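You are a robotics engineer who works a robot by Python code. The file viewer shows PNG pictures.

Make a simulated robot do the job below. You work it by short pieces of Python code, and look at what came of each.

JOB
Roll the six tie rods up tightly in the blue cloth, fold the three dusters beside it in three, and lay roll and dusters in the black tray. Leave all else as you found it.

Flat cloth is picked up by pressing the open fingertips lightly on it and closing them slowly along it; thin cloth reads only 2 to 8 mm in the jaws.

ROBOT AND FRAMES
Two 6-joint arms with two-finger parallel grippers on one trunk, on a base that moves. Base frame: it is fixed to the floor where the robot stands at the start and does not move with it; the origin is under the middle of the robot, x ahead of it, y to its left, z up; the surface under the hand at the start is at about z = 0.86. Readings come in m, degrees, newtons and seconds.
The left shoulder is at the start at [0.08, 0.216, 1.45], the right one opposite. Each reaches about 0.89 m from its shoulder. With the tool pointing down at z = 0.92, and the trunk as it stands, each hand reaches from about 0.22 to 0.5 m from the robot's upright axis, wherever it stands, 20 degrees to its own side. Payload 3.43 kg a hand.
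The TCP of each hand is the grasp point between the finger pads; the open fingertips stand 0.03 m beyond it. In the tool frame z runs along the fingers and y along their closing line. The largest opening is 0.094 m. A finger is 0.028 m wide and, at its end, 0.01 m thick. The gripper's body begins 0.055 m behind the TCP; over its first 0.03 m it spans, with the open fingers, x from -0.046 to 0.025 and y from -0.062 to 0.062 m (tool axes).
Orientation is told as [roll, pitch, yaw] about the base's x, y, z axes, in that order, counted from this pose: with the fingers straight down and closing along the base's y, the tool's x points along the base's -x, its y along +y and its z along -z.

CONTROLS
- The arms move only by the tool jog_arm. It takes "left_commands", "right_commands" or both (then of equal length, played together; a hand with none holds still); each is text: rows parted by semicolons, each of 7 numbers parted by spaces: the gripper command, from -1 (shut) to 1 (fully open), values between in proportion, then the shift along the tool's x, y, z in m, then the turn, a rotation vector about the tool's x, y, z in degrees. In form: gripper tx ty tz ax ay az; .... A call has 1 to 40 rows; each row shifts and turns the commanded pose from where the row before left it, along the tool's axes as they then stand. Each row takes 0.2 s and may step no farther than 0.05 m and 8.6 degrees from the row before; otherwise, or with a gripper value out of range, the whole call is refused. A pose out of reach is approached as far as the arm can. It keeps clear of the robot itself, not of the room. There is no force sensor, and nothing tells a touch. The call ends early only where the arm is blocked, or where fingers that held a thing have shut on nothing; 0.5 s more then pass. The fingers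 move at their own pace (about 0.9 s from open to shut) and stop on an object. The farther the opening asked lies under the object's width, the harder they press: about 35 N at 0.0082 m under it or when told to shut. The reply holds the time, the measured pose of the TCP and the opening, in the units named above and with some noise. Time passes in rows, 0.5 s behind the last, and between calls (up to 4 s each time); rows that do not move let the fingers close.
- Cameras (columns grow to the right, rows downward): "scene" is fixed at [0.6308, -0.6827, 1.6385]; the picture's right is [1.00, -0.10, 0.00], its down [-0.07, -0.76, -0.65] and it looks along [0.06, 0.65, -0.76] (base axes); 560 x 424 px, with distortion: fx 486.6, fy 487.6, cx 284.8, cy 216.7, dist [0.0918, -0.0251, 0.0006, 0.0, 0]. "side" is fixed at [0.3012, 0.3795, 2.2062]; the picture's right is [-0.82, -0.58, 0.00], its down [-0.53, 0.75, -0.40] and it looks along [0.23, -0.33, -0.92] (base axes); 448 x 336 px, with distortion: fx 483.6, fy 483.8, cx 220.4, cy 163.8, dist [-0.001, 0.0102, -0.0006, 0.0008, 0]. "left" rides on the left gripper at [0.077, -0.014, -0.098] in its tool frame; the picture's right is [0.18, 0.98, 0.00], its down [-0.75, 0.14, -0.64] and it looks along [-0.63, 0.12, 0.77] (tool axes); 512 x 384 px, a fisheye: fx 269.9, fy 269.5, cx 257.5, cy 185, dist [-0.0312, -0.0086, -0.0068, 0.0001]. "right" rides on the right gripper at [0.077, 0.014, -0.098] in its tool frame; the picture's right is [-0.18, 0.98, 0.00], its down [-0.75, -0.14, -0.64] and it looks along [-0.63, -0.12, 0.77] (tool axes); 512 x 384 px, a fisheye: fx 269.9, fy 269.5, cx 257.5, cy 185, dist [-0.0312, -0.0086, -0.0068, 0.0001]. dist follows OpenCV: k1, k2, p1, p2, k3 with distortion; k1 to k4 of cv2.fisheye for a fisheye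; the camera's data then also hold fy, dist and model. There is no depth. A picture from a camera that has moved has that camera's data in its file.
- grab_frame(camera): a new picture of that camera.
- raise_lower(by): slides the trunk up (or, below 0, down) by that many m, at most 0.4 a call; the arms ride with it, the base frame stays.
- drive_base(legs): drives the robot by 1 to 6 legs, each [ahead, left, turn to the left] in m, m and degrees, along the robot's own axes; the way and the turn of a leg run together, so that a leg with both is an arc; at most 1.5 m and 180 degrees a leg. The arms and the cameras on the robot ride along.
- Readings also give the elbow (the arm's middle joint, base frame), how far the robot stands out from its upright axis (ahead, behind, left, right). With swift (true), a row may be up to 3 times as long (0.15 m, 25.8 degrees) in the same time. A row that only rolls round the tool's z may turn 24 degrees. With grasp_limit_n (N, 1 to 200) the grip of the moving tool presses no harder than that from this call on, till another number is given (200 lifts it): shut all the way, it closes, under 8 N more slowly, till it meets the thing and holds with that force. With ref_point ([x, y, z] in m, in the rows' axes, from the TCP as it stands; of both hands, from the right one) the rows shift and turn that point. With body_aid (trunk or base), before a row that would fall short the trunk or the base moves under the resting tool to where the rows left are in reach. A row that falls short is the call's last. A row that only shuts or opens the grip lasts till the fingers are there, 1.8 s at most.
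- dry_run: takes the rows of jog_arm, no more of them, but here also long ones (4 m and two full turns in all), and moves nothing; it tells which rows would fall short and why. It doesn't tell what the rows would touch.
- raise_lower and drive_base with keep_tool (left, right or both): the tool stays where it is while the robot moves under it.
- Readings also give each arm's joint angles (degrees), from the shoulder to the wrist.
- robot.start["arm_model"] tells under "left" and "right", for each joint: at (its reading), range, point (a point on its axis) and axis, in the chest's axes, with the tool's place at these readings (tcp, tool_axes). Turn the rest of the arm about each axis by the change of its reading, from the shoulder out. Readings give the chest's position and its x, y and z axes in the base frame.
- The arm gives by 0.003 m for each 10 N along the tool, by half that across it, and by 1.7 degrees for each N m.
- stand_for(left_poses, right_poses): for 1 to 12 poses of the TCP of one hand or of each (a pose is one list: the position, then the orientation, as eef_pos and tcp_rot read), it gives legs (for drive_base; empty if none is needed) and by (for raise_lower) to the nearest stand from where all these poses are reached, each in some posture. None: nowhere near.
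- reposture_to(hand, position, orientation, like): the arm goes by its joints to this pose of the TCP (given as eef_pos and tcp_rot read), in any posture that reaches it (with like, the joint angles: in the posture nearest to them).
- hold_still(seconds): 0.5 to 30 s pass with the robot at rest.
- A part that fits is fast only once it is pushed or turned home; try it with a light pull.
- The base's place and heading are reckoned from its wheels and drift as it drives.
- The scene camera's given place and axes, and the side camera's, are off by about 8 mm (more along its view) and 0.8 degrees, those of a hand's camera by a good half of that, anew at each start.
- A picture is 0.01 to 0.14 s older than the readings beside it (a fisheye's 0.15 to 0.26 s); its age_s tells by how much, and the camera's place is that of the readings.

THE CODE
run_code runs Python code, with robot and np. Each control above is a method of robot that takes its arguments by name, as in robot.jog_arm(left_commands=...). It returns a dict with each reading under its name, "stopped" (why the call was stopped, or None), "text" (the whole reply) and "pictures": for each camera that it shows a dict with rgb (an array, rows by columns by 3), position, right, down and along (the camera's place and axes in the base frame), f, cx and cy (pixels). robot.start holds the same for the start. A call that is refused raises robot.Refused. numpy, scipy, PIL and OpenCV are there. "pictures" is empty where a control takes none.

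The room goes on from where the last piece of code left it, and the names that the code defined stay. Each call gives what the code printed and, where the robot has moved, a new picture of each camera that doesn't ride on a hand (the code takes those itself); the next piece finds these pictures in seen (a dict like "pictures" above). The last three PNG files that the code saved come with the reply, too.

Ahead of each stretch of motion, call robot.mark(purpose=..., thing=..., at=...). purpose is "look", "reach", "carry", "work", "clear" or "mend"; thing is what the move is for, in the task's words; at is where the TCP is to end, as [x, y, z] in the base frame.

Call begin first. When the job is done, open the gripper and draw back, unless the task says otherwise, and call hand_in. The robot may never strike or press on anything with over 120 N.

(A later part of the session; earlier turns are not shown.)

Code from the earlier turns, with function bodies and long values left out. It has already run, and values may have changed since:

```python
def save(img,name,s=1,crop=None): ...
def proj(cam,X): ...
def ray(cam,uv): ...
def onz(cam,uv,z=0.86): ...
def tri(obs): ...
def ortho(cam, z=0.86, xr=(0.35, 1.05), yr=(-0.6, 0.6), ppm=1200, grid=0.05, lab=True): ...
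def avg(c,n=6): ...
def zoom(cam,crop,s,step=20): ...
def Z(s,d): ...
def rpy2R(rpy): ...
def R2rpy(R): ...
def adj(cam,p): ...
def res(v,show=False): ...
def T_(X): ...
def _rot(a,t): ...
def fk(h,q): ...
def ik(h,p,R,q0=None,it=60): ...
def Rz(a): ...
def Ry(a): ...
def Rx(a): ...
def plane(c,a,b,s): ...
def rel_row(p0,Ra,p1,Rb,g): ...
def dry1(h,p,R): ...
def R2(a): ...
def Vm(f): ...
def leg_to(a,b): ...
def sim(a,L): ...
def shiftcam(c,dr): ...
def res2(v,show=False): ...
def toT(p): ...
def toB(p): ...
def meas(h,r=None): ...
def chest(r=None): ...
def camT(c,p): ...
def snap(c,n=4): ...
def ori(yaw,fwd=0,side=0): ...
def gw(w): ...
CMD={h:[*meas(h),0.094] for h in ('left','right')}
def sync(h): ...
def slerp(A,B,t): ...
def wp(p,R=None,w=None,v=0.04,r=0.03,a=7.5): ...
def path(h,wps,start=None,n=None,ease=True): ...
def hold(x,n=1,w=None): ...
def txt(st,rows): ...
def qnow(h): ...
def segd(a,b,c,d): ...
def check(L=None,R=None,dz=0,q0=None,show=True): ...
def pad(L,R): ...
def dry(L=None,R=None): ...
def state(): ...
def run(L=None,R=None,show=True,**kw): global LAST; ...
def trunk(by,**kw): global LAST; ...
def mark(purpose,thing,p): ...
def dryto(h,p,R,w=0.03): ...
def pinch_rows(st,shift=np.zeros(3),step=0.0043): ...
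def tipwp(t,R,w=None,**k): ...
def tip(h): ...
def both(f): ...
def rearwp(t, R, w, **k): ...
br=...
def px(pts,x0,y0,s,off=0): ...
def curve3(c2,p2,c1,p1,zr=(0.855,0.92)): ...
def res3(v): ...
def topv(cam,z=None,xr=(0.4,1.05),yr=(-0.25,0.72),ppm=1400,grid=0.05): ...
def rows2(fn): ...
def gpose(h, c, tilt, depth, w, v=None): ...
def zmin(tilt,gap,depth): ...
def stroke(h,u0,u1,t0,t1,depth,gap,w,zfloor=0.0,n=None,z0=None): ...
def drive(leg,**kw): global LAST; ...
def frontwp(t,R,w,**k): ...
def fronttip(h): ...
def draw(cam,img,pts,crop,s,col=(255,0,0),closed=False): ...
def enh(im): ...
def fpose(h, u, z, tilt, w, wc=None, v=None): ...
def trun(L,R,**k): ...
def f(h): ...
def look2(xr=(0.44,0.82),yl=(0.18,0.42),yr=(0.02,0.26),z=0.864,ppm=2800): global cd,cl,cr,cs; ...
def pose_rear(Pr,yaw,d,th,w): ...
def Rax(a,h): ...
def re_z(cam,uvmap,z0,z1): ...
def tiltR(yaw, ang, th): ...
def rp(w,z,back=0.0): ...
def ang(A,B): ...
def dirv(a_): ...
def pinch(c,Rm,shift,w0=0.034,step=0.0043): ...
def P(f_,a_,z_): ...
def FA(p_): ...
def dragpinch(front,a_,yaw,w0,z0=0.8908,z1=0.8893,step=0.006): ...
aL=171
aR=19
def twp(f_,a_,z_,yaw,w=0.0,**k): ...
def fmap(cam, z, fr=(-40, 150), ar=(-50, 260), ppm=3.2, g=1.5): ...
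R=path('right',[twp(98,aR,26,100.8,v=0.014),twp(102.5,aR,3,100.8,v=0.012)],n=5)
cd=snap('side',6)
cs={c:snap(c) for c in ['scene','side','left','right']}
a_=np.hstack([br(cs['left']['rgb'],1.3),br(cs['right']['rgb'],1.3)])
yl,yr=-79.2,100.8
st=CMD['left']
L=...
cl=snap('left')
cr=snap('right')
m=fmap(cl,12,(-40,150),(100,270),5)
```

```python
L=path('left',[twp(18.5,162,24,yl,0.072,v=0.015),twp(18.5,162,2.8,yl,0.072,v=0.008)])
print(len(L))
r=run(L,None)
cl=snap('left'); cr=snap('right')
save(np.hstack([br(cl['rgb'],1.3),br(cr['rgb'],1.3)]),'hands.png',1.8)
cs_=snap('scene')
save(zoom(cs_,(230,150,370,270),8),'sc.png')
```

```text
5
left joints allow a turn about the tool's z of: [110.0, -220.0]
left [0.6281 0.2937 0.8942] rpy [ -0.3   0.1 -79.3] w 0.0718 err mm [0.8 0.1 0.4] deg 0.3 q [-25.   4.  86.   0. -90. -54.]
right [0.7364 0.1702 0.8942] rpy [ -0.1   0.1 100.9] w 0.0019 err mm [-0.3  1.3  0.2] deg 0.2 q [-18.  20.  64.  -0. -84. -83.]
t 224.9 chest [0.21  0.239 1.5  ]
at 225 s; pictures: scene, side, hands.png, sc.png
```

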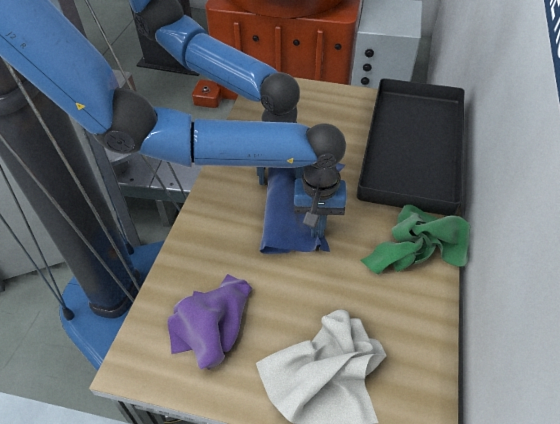

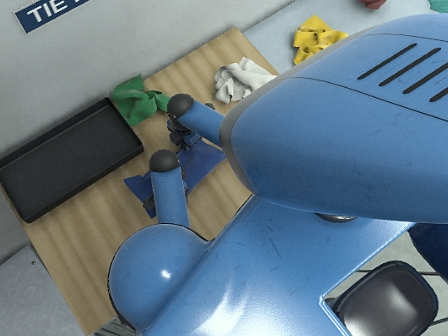

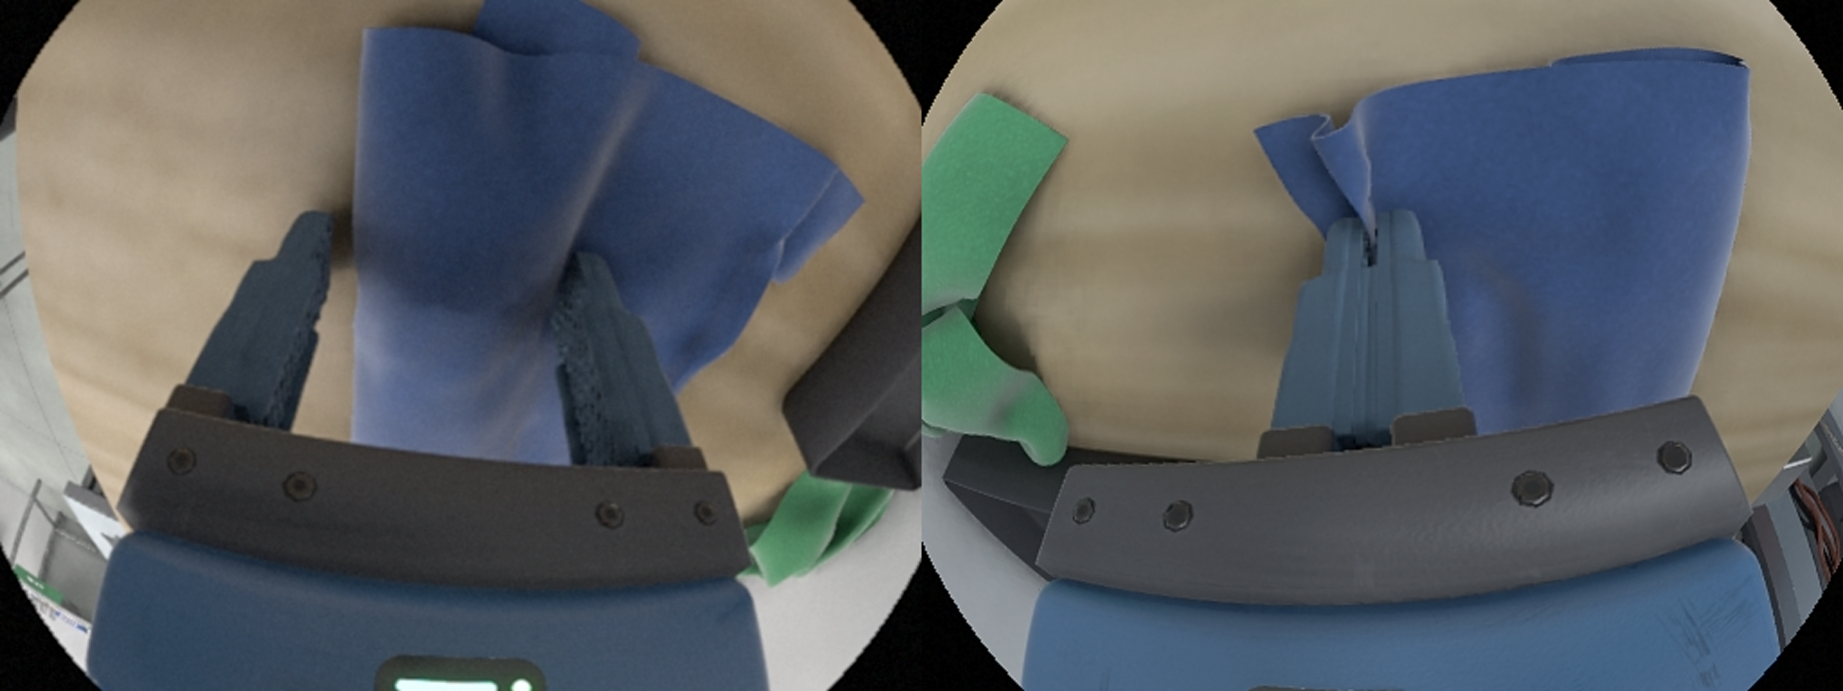

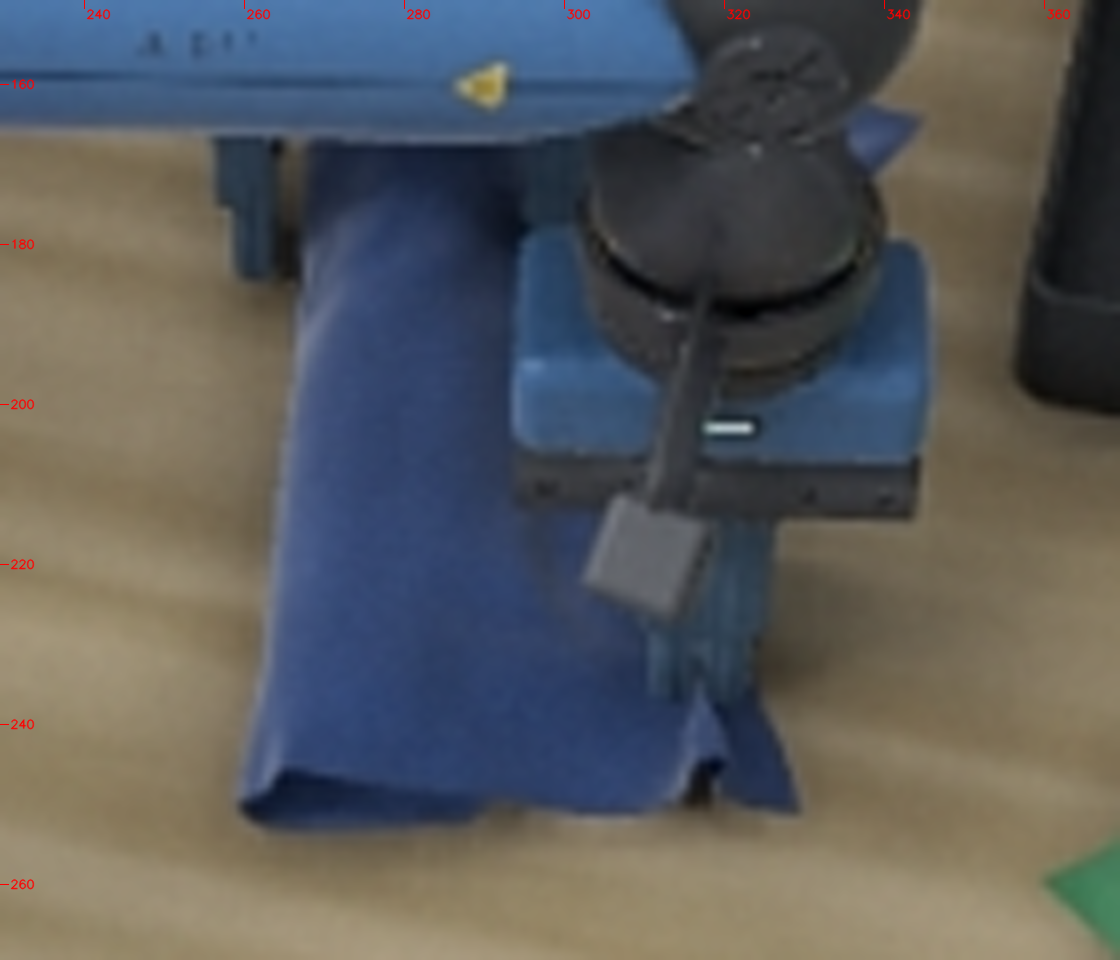

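```python
mark('work','tie rods in the blue cloth',P(34.5,162,32.8))
def clamprows(front,a_,z_,yaw,ws,z0=None):
    out=[]
    for i,w_ in enumerate(ws):
        t=twp(front-w_/2,a_,z_,yaw,w_/1000)
        out.append([np.array(t['p']) if isinstance(t,dict) else np.array(t[0]), ori(yaw), w_/1000])
    return out
print(twp(0,0,0,yl,0.01))
L=clamprows(54.5,162,2.6,yl,[66,60,55,50,45,40])
print([np.round(x[0],4) for x in L], np.abs(L[0][1]-CMD['left'][1]).max())
```

```text
{'p': array([0.6395, 0.131 , 0.891 ]), 'R': array([[-0.1874,  0.9823,  0.    ],
       [ 0.9823,  0.1874,  0.    ],
       [ 0.    ,  0.    , -1.    ]]), 'w': 0.01, 'v': 0.04, 'r': 0.03, 'a': 7.5}
[array([0.6303, 0.2942, 0.8936]), array([0.6332, 0.2947, 0.8936]), array([0.6357, 0.2952, 0.8936]), array([0.6381, 0.2957, 0.8936]), array([0.6406, 0.2961, 0.8936]), array([0.643 , 0.2966, 0.8936])] 0.0
at 225 s; pictures: none, as the robot has not moved
```

```python
r=run(L,None,grasp_limit_n=12)
cl=snap('left'); cr=snap('right')
save(np.hstack([br(cl['rgb'],1.3),br(cr['rgb'],1.3)]),'hands.png',1.8)
cs_=snap('scene')
save(zoom(cs_,(230,150,370,270),8),'sc.png')
```

```text
left joints allow a turn about the tool's z of: [110.0, -220.0]
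left [0.6439 0.2964 0.8939] rpy [ -0.1   0.1 -79.5] w 0.0528 err mm [ 0.9 -0.2  0.3] deg 0.4 q [-24.   6.  83.   0. -89. -56.]
right [0.7364 0.1701 0.8942] rpy [ -0.1   0.1 100.9] w 0.0019 err mm [-0.2  1.2  0.2] deg 0.2 q [-18.  20.  64.  -0. -84. -83.]
t 226.6 chest [0.21  0.238 1.5  ]
at 227 s; pictures: scene, side, hands.png, sc.png
```

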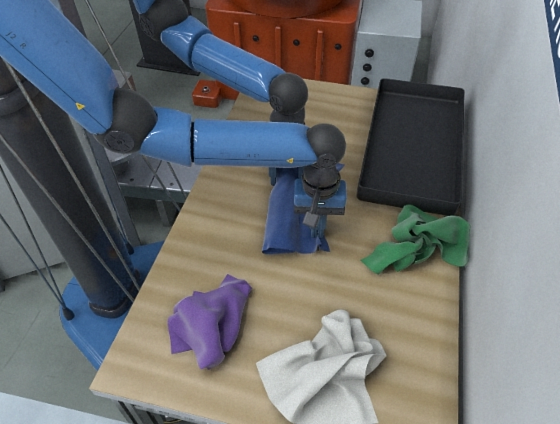

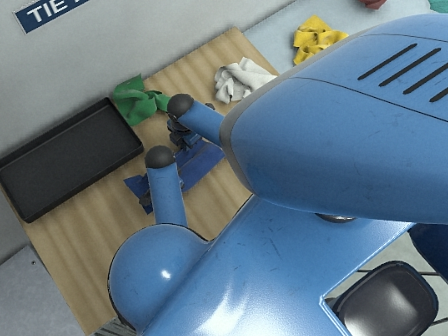

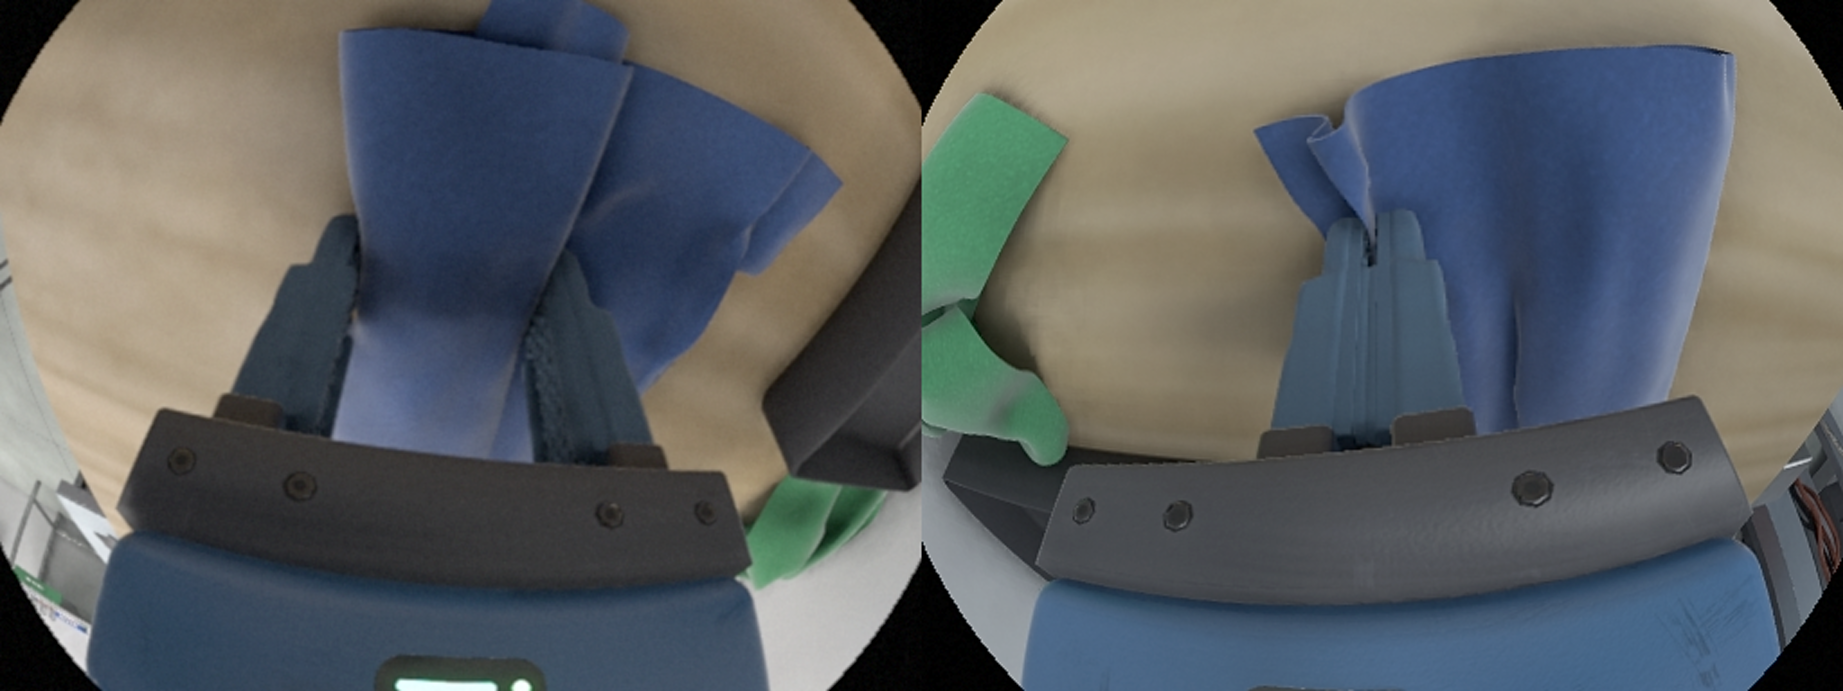

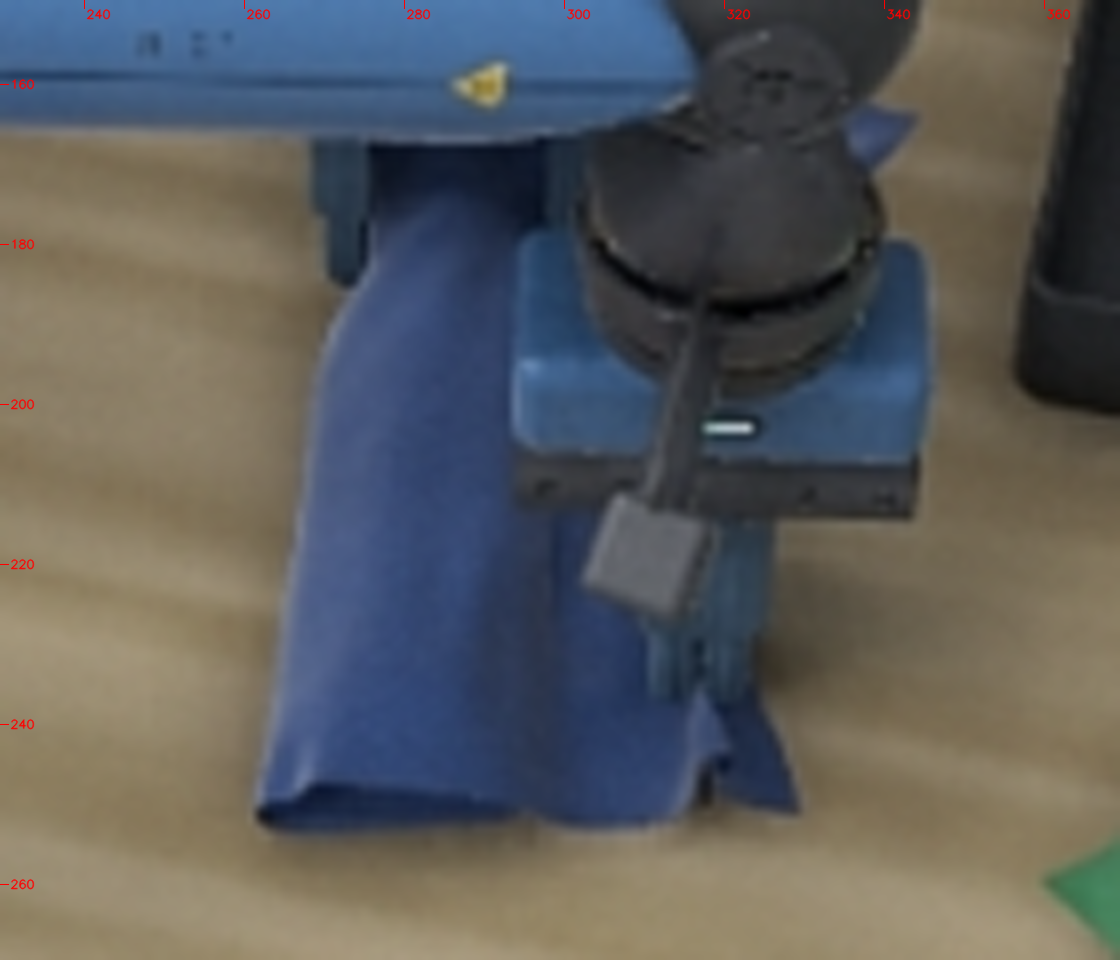

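```python
m1=fmap(cr,10,(-40,150),(-60,100),5); m2=fmap(cl,10,(-40,170),(120,270),5)
save(m1,'m1.png'); save(m2,'m2.png')
print(FA(tip('left')),FA(tip('right')))
```

```text
[ 35.3 161.7   2.9] [102.6  20.2   3.2]
at 227 s; pictures: m1.png, m2.png
```

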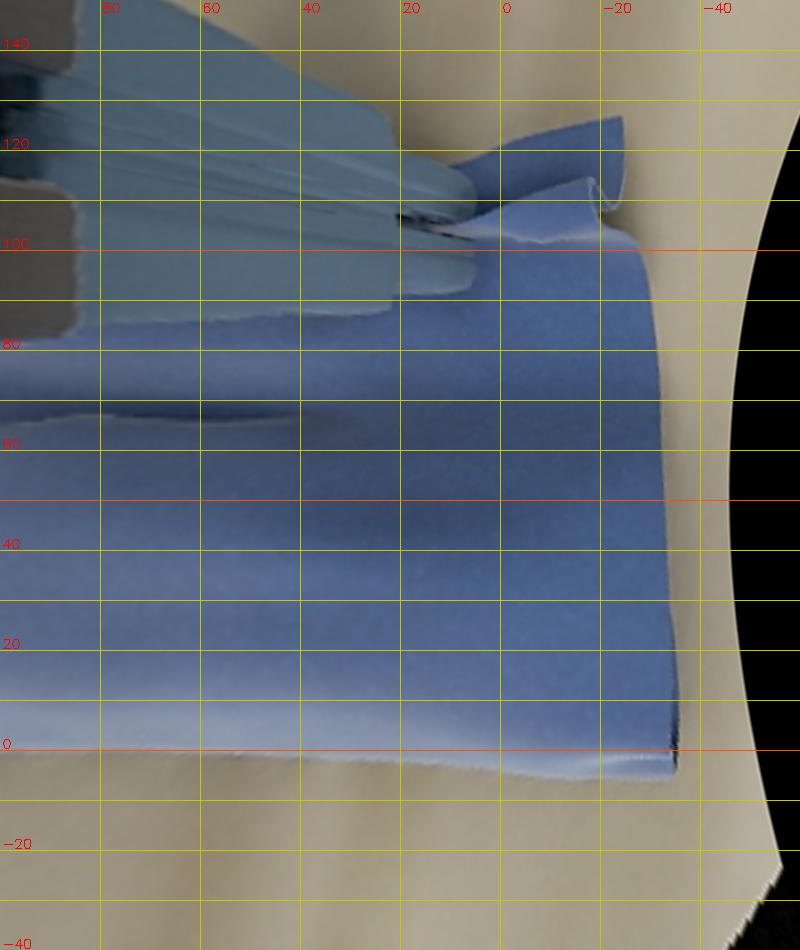

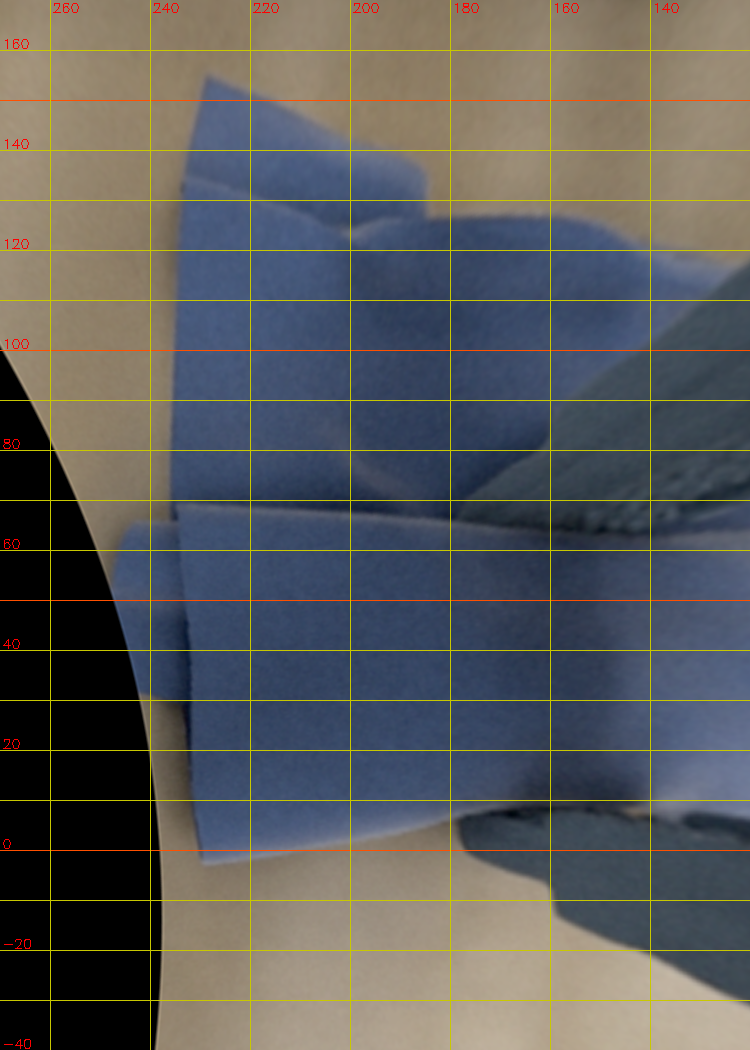

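```python
mark('work','blue cloth, drawing it tight',P(120,17,34))
R=path('right',[twp(120,17,4,yr,0.0,v=0.006)])
print(len(R))
r=run(None,R,grasp_limit_n=20)
cl=snap('left'); cr=snap('right')
save(np.hstack([br(cl['rgb'],1.3),br(cr['rgb'],1.3)]),'hands.png',1.8)
cs_=snap('scene')
save(zoom(cs_,(230,150,370,270),8),'sc.png')
save(fmap(cr,10,(-40,150),(-60,100),5),'m1.png')
```

```text
4
right joints allow a turn about the tool's z of: [250.0, -90.0]
left [0.6441 0.2964 0.8945] rpy [ -0.2   0.  -79.4] w 0.0517 err mm [ 1.1 -0.2  0.9] deg 0.3 q [-24.   6.  83.   0. -89. -55.]
right [0.7536 0.1714 0.8951] rpy [ -0.1   0.1 100.9] w 0.0019 err mm [-0.6  1.2  0.1] deg 0.2 q [-18.  23.  59.  -0. -82. -83.]
t 228.2 chest [0.21  0.239 1.5  ]
at 228 s; pictures: scene, side, hands.png, sc.png, m1.png
```

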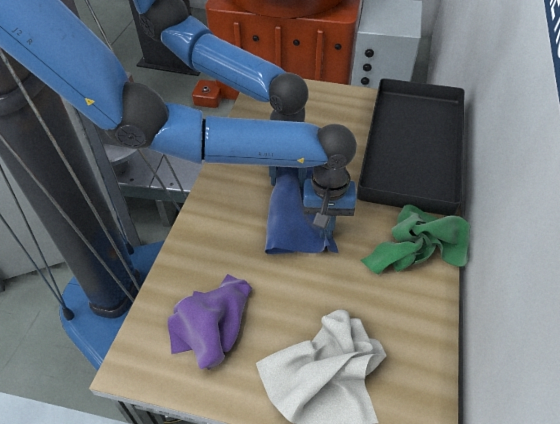

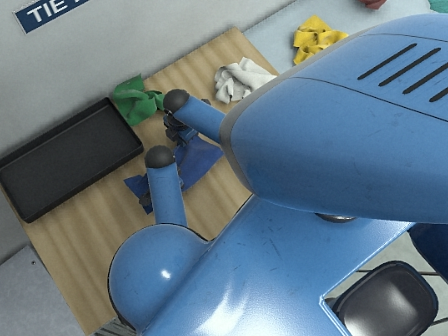

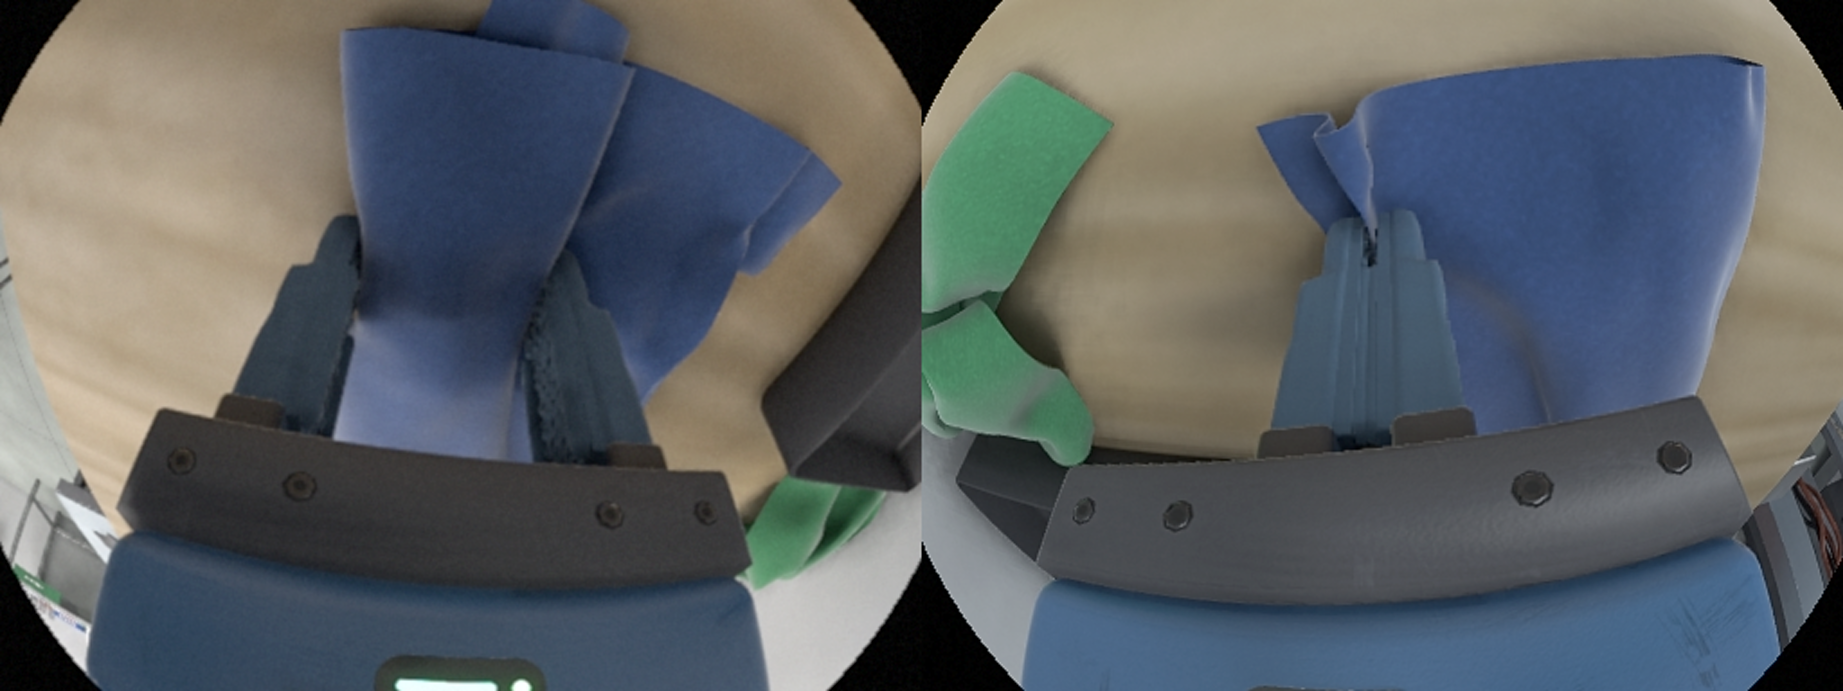

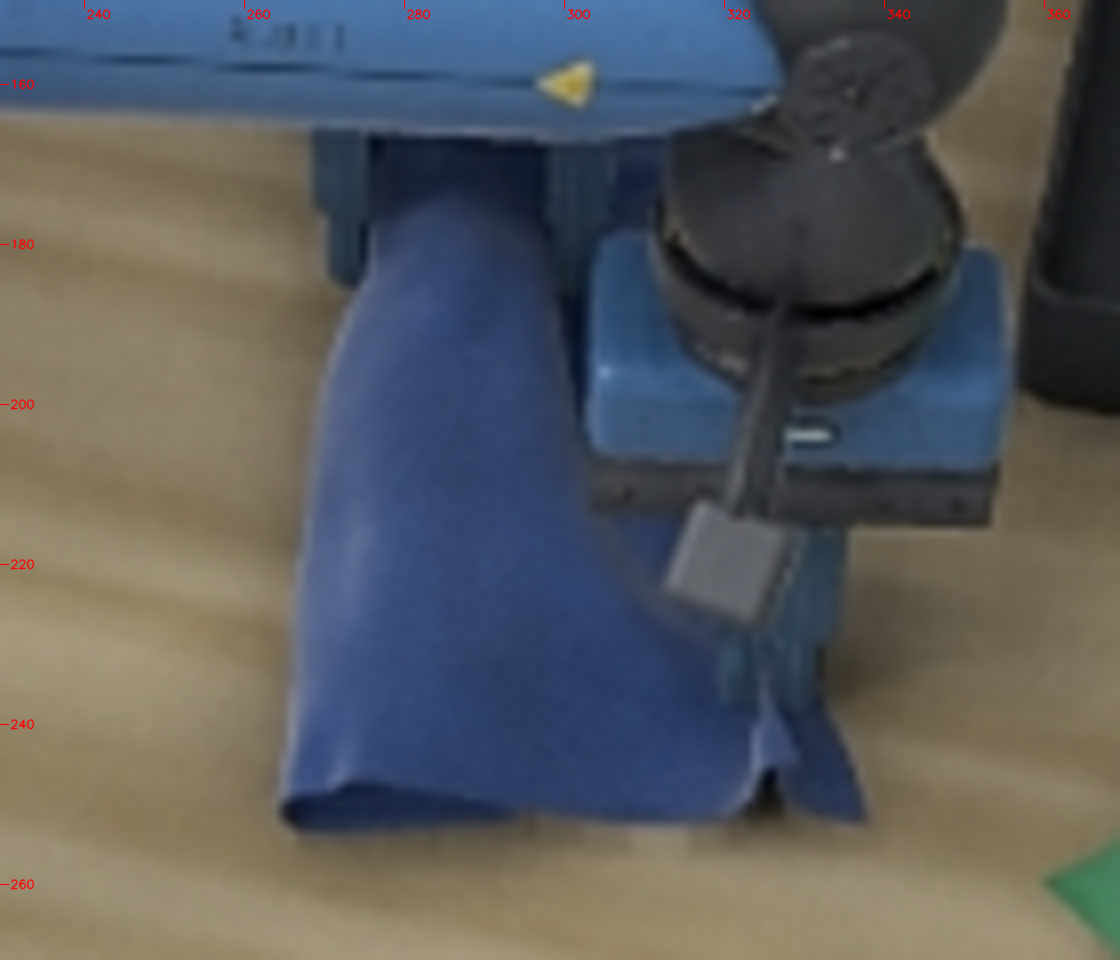

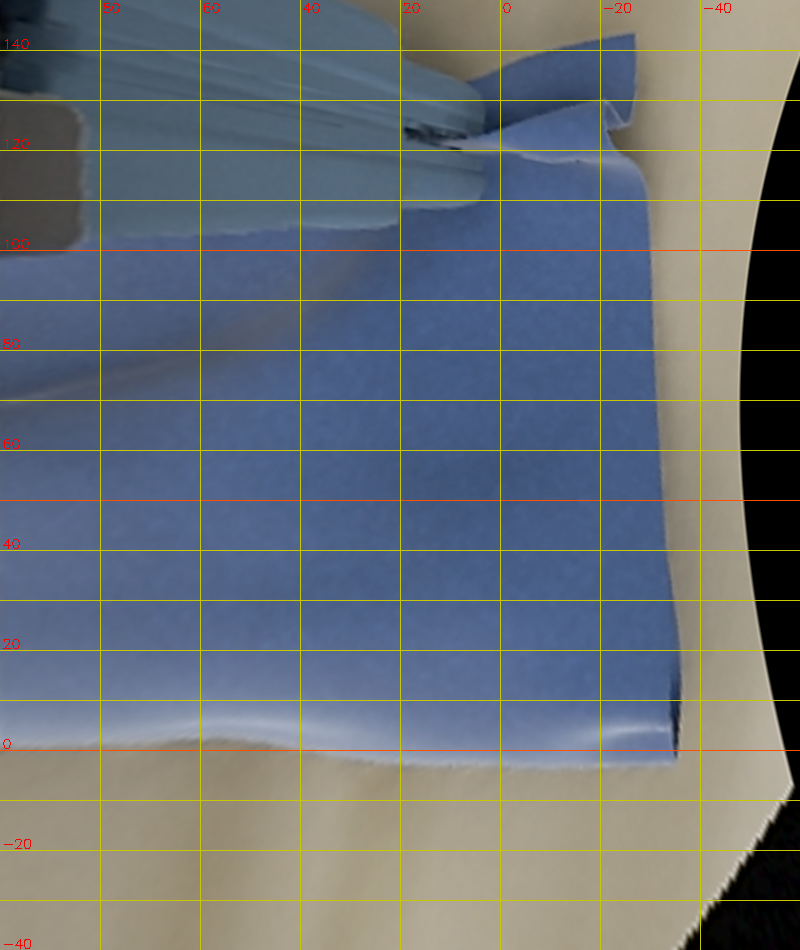

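```python
R=path('right',[twp(129,16,4,yr,0.0,v=0.005)])
r=run(None,R)
cl=snap('left'); cr=snap('right')
save(np.hstack([br(cl['rgb'],1.3),br(cr['rgb'],1.3)]),'hands.png',1.8)
cs_=snap('scene')
save(zoom(cs_,(230,150,370,270),8),'sc.png')
save(fmap(cr,10,(-40,160),(-60,100),5),'m1.png')
```

```text
right joints allow a turn about the tool's z of: [250.0, -80.0]
left [0.6441 0.2964 0.8945] rpy [ -0.1   0.  -79.4] w 0.0513 err mm [ 1.1 -0.2  0.9] deg 0.2 q [-24.   6.  83.   0. -89. -56.]
right [0.7627 0.1723 0.8952] rpy [ -0.1   0.1 100.9] w 0.0019 err mm [-0.5  1.4  0.2] deg 0.2 q [-17.  25.  56.  -0. -81. -83.]
t 229.2 chest [0.209 0.239 1.5  ]
at 229 s; pictures: scene, side, hands.png, sc.png, m1.png
```

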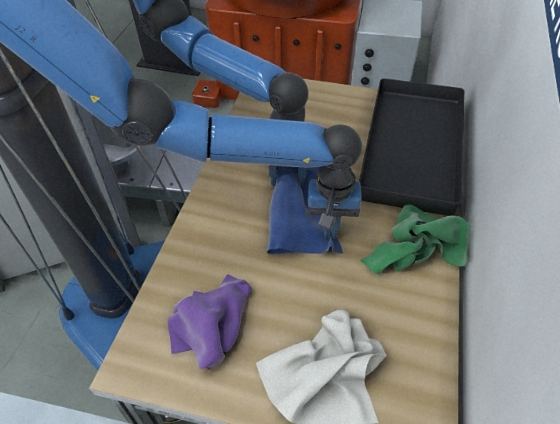

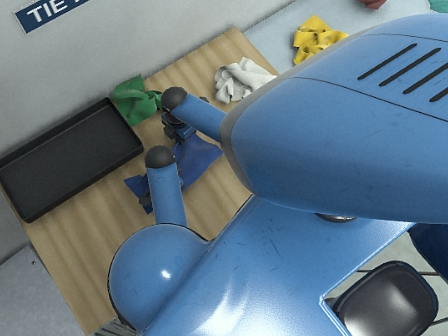

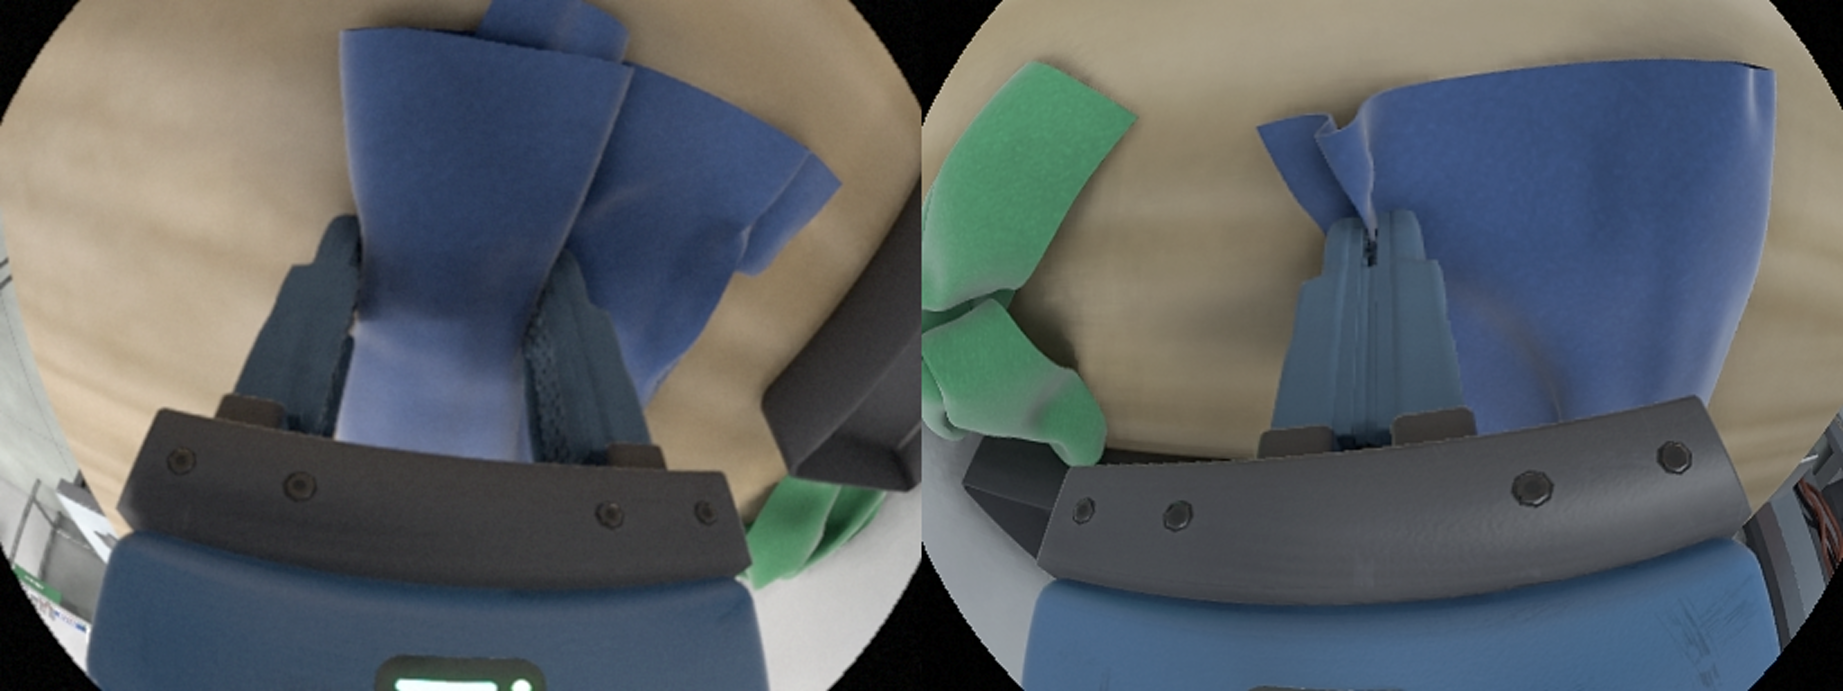

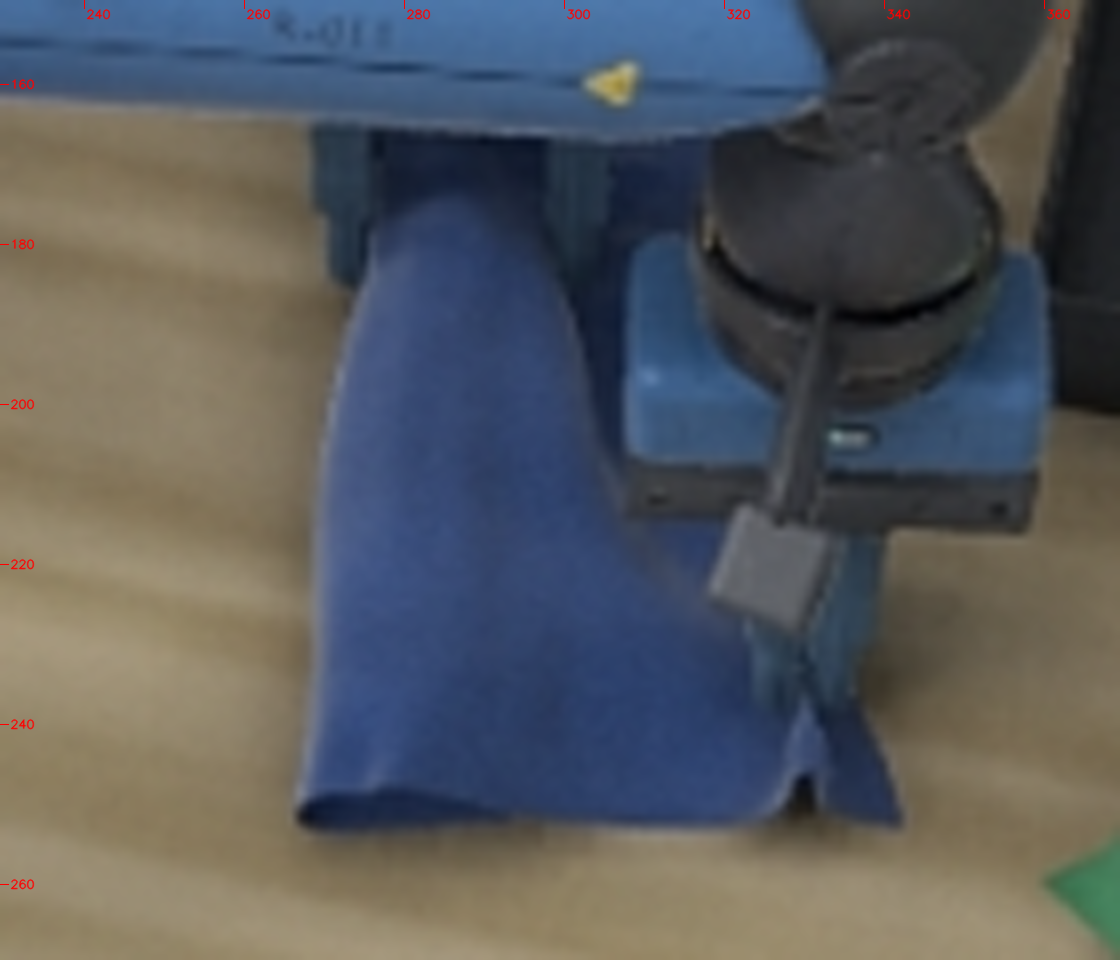

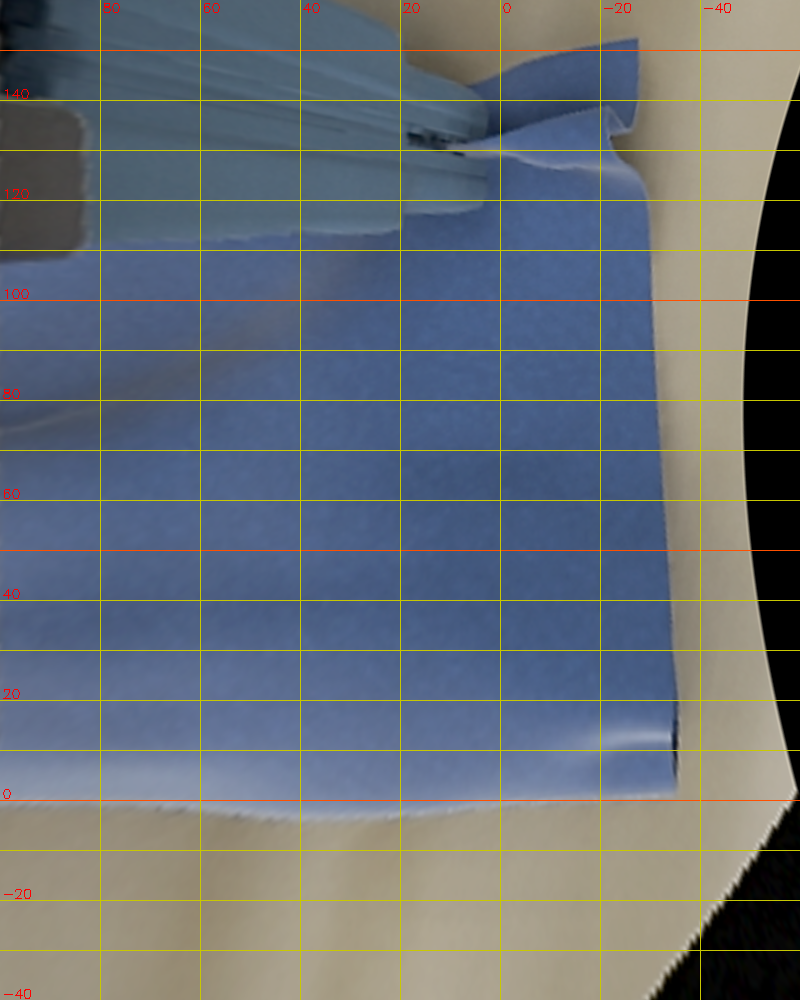

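```python
import cv2
def overlay(cam,crop,s,lines,g=1.4):
    im=br(cam['rgb'],g); x0,y0,x1,y1=crop
    im=cv2.resize(np.ascontiguousarray(im[y0:y1,x0:x1]),None,fx=s,fy=s,interpolation=cv2.INTER_CUBIC)
    for pts,col in lines:
        q=np.array([proj(cam,p_) for p_ in pts]).reshape(-1,2)
        q=((q-[x0,y0]+0.5)*s).astype(np.int32)
        cv2.polylines(im,[q],False,col,1,cv2.LINE_AA)
    return im
cs_=snap('scene',8)
ls=[([P(f_,a_,z_) for a_ in np.linspace(-35,176,8)],c_) for f_,z_,c_ in [(9.5,7,(255,0,0)),(61,7,(255,255,0)),(0,7,(0,255,0))]]
ls+=[([P(f_,a_,7) for f_ in (0,61)],(255,255,255)) for a_ in (-35,0,148)]
save(overlay(cs_,(250,160,350,265),10,ls),'sc.png')
save(fmap(cl,10,(-40,170),(60,270),4),'m2.png')
```

```text
at 229 s; pictures: sc.png, m2.png
```

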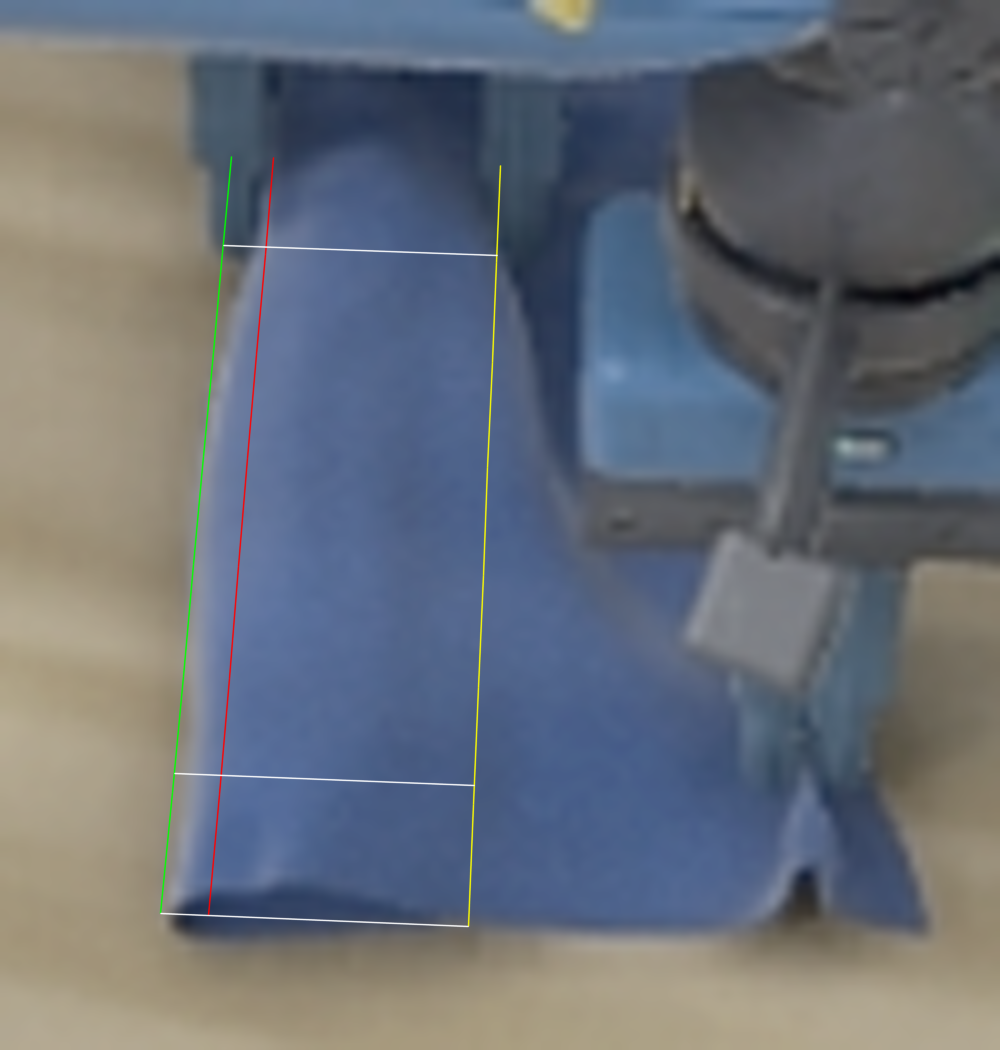

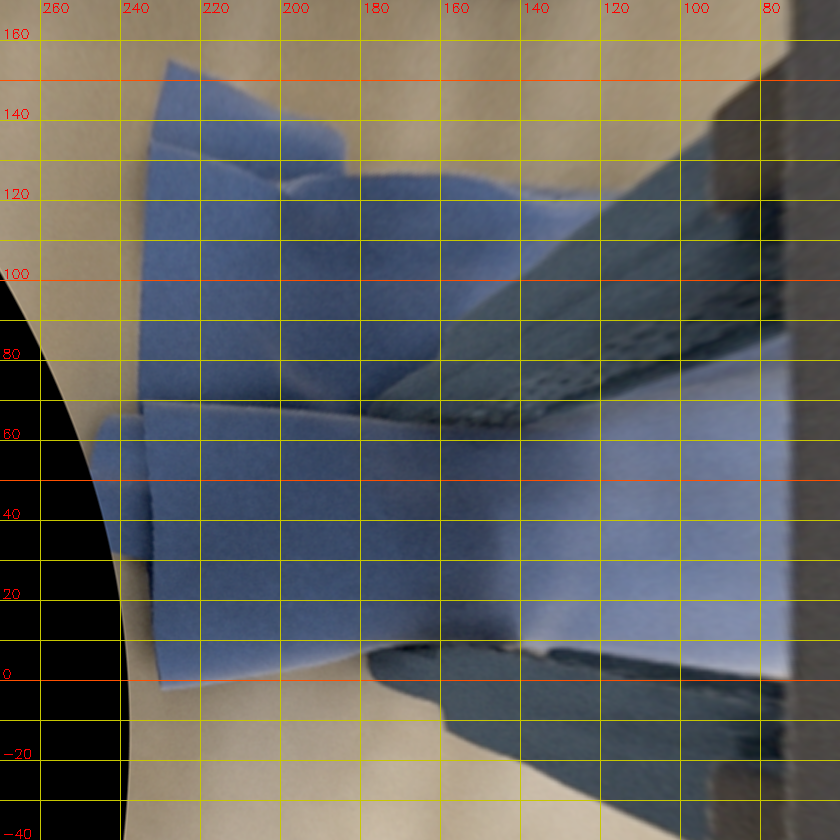

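```python
mark('reach','blue cloth roll',P(30,32,32.6))
def row(f_,a_,z_,yaw,w_):
    t=twp(f_,a_,z_,yaw,w_/1000); return [t['p'].copy(),t['R'].copy(),w_/1000]
R=[row(129,16,0.5,yr,0),row(129.5,16,-1.2,yr,6),row(133,16,-1.2,yr,13),row(136,16,-1.2,yr,19),row(139,16,-1.2,yr,25),row(139,16,-0.8,yr,25)]
R+=path('right',[twp(138,16,20,yr,0.026,v=0.03),twp(100,22,48,yr,0.045,v=0.04),twp(30,32,44,yr,0.069,v=0.035)],start=R[-1])
print(len(R)); check(None,R)
r=run(None,R,grasp_limit_n=40)
cl=snap('left'); cr=snap('right')
save(np.hstack([br(cl['rgb'],1.3),br(cr['rgb'],1.3)]),'hands.png',1.8)
save(fmap(cr,8,(-40,180),(-60,120),4.5),'m1.png')
```

```text
11
left n 11 margins [ 83.  71.  64. 164.  26. 117.] bad [] maxstep 0 q end [-24.   5.  83.   0. -89. -55.]
right n 11 margins [ 86.  73.  48. 164.  19.  88.] bad [] maxstep 14 q end [-21.   7.  89.   0. -96. -80.]
arm clearance 0.033 at row 10
right joints allow a turn about the tool's z of: [140.0, -90.0]
left [0.644  0.2964 0.8944] rpy [ -0.1   0.  -79.3] w 0.0509 err mm [ 1.  -0.2  0.8] deg 0.2 q [-24.   6.  83.   0. -89. -55.]
right [0.6627 0.1693 0.9351] rpy [  0.    0.2 100.9] w 0.0688 err mm [-0.3  1.2  0.1] deg 0.2 q [-21.   7.  89.  -0. -96. -79.]
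t 231.9 chest [0.209 0.239 1.5  ]
at 232 s; pictures: scene, side, hands.png, m1.png
```

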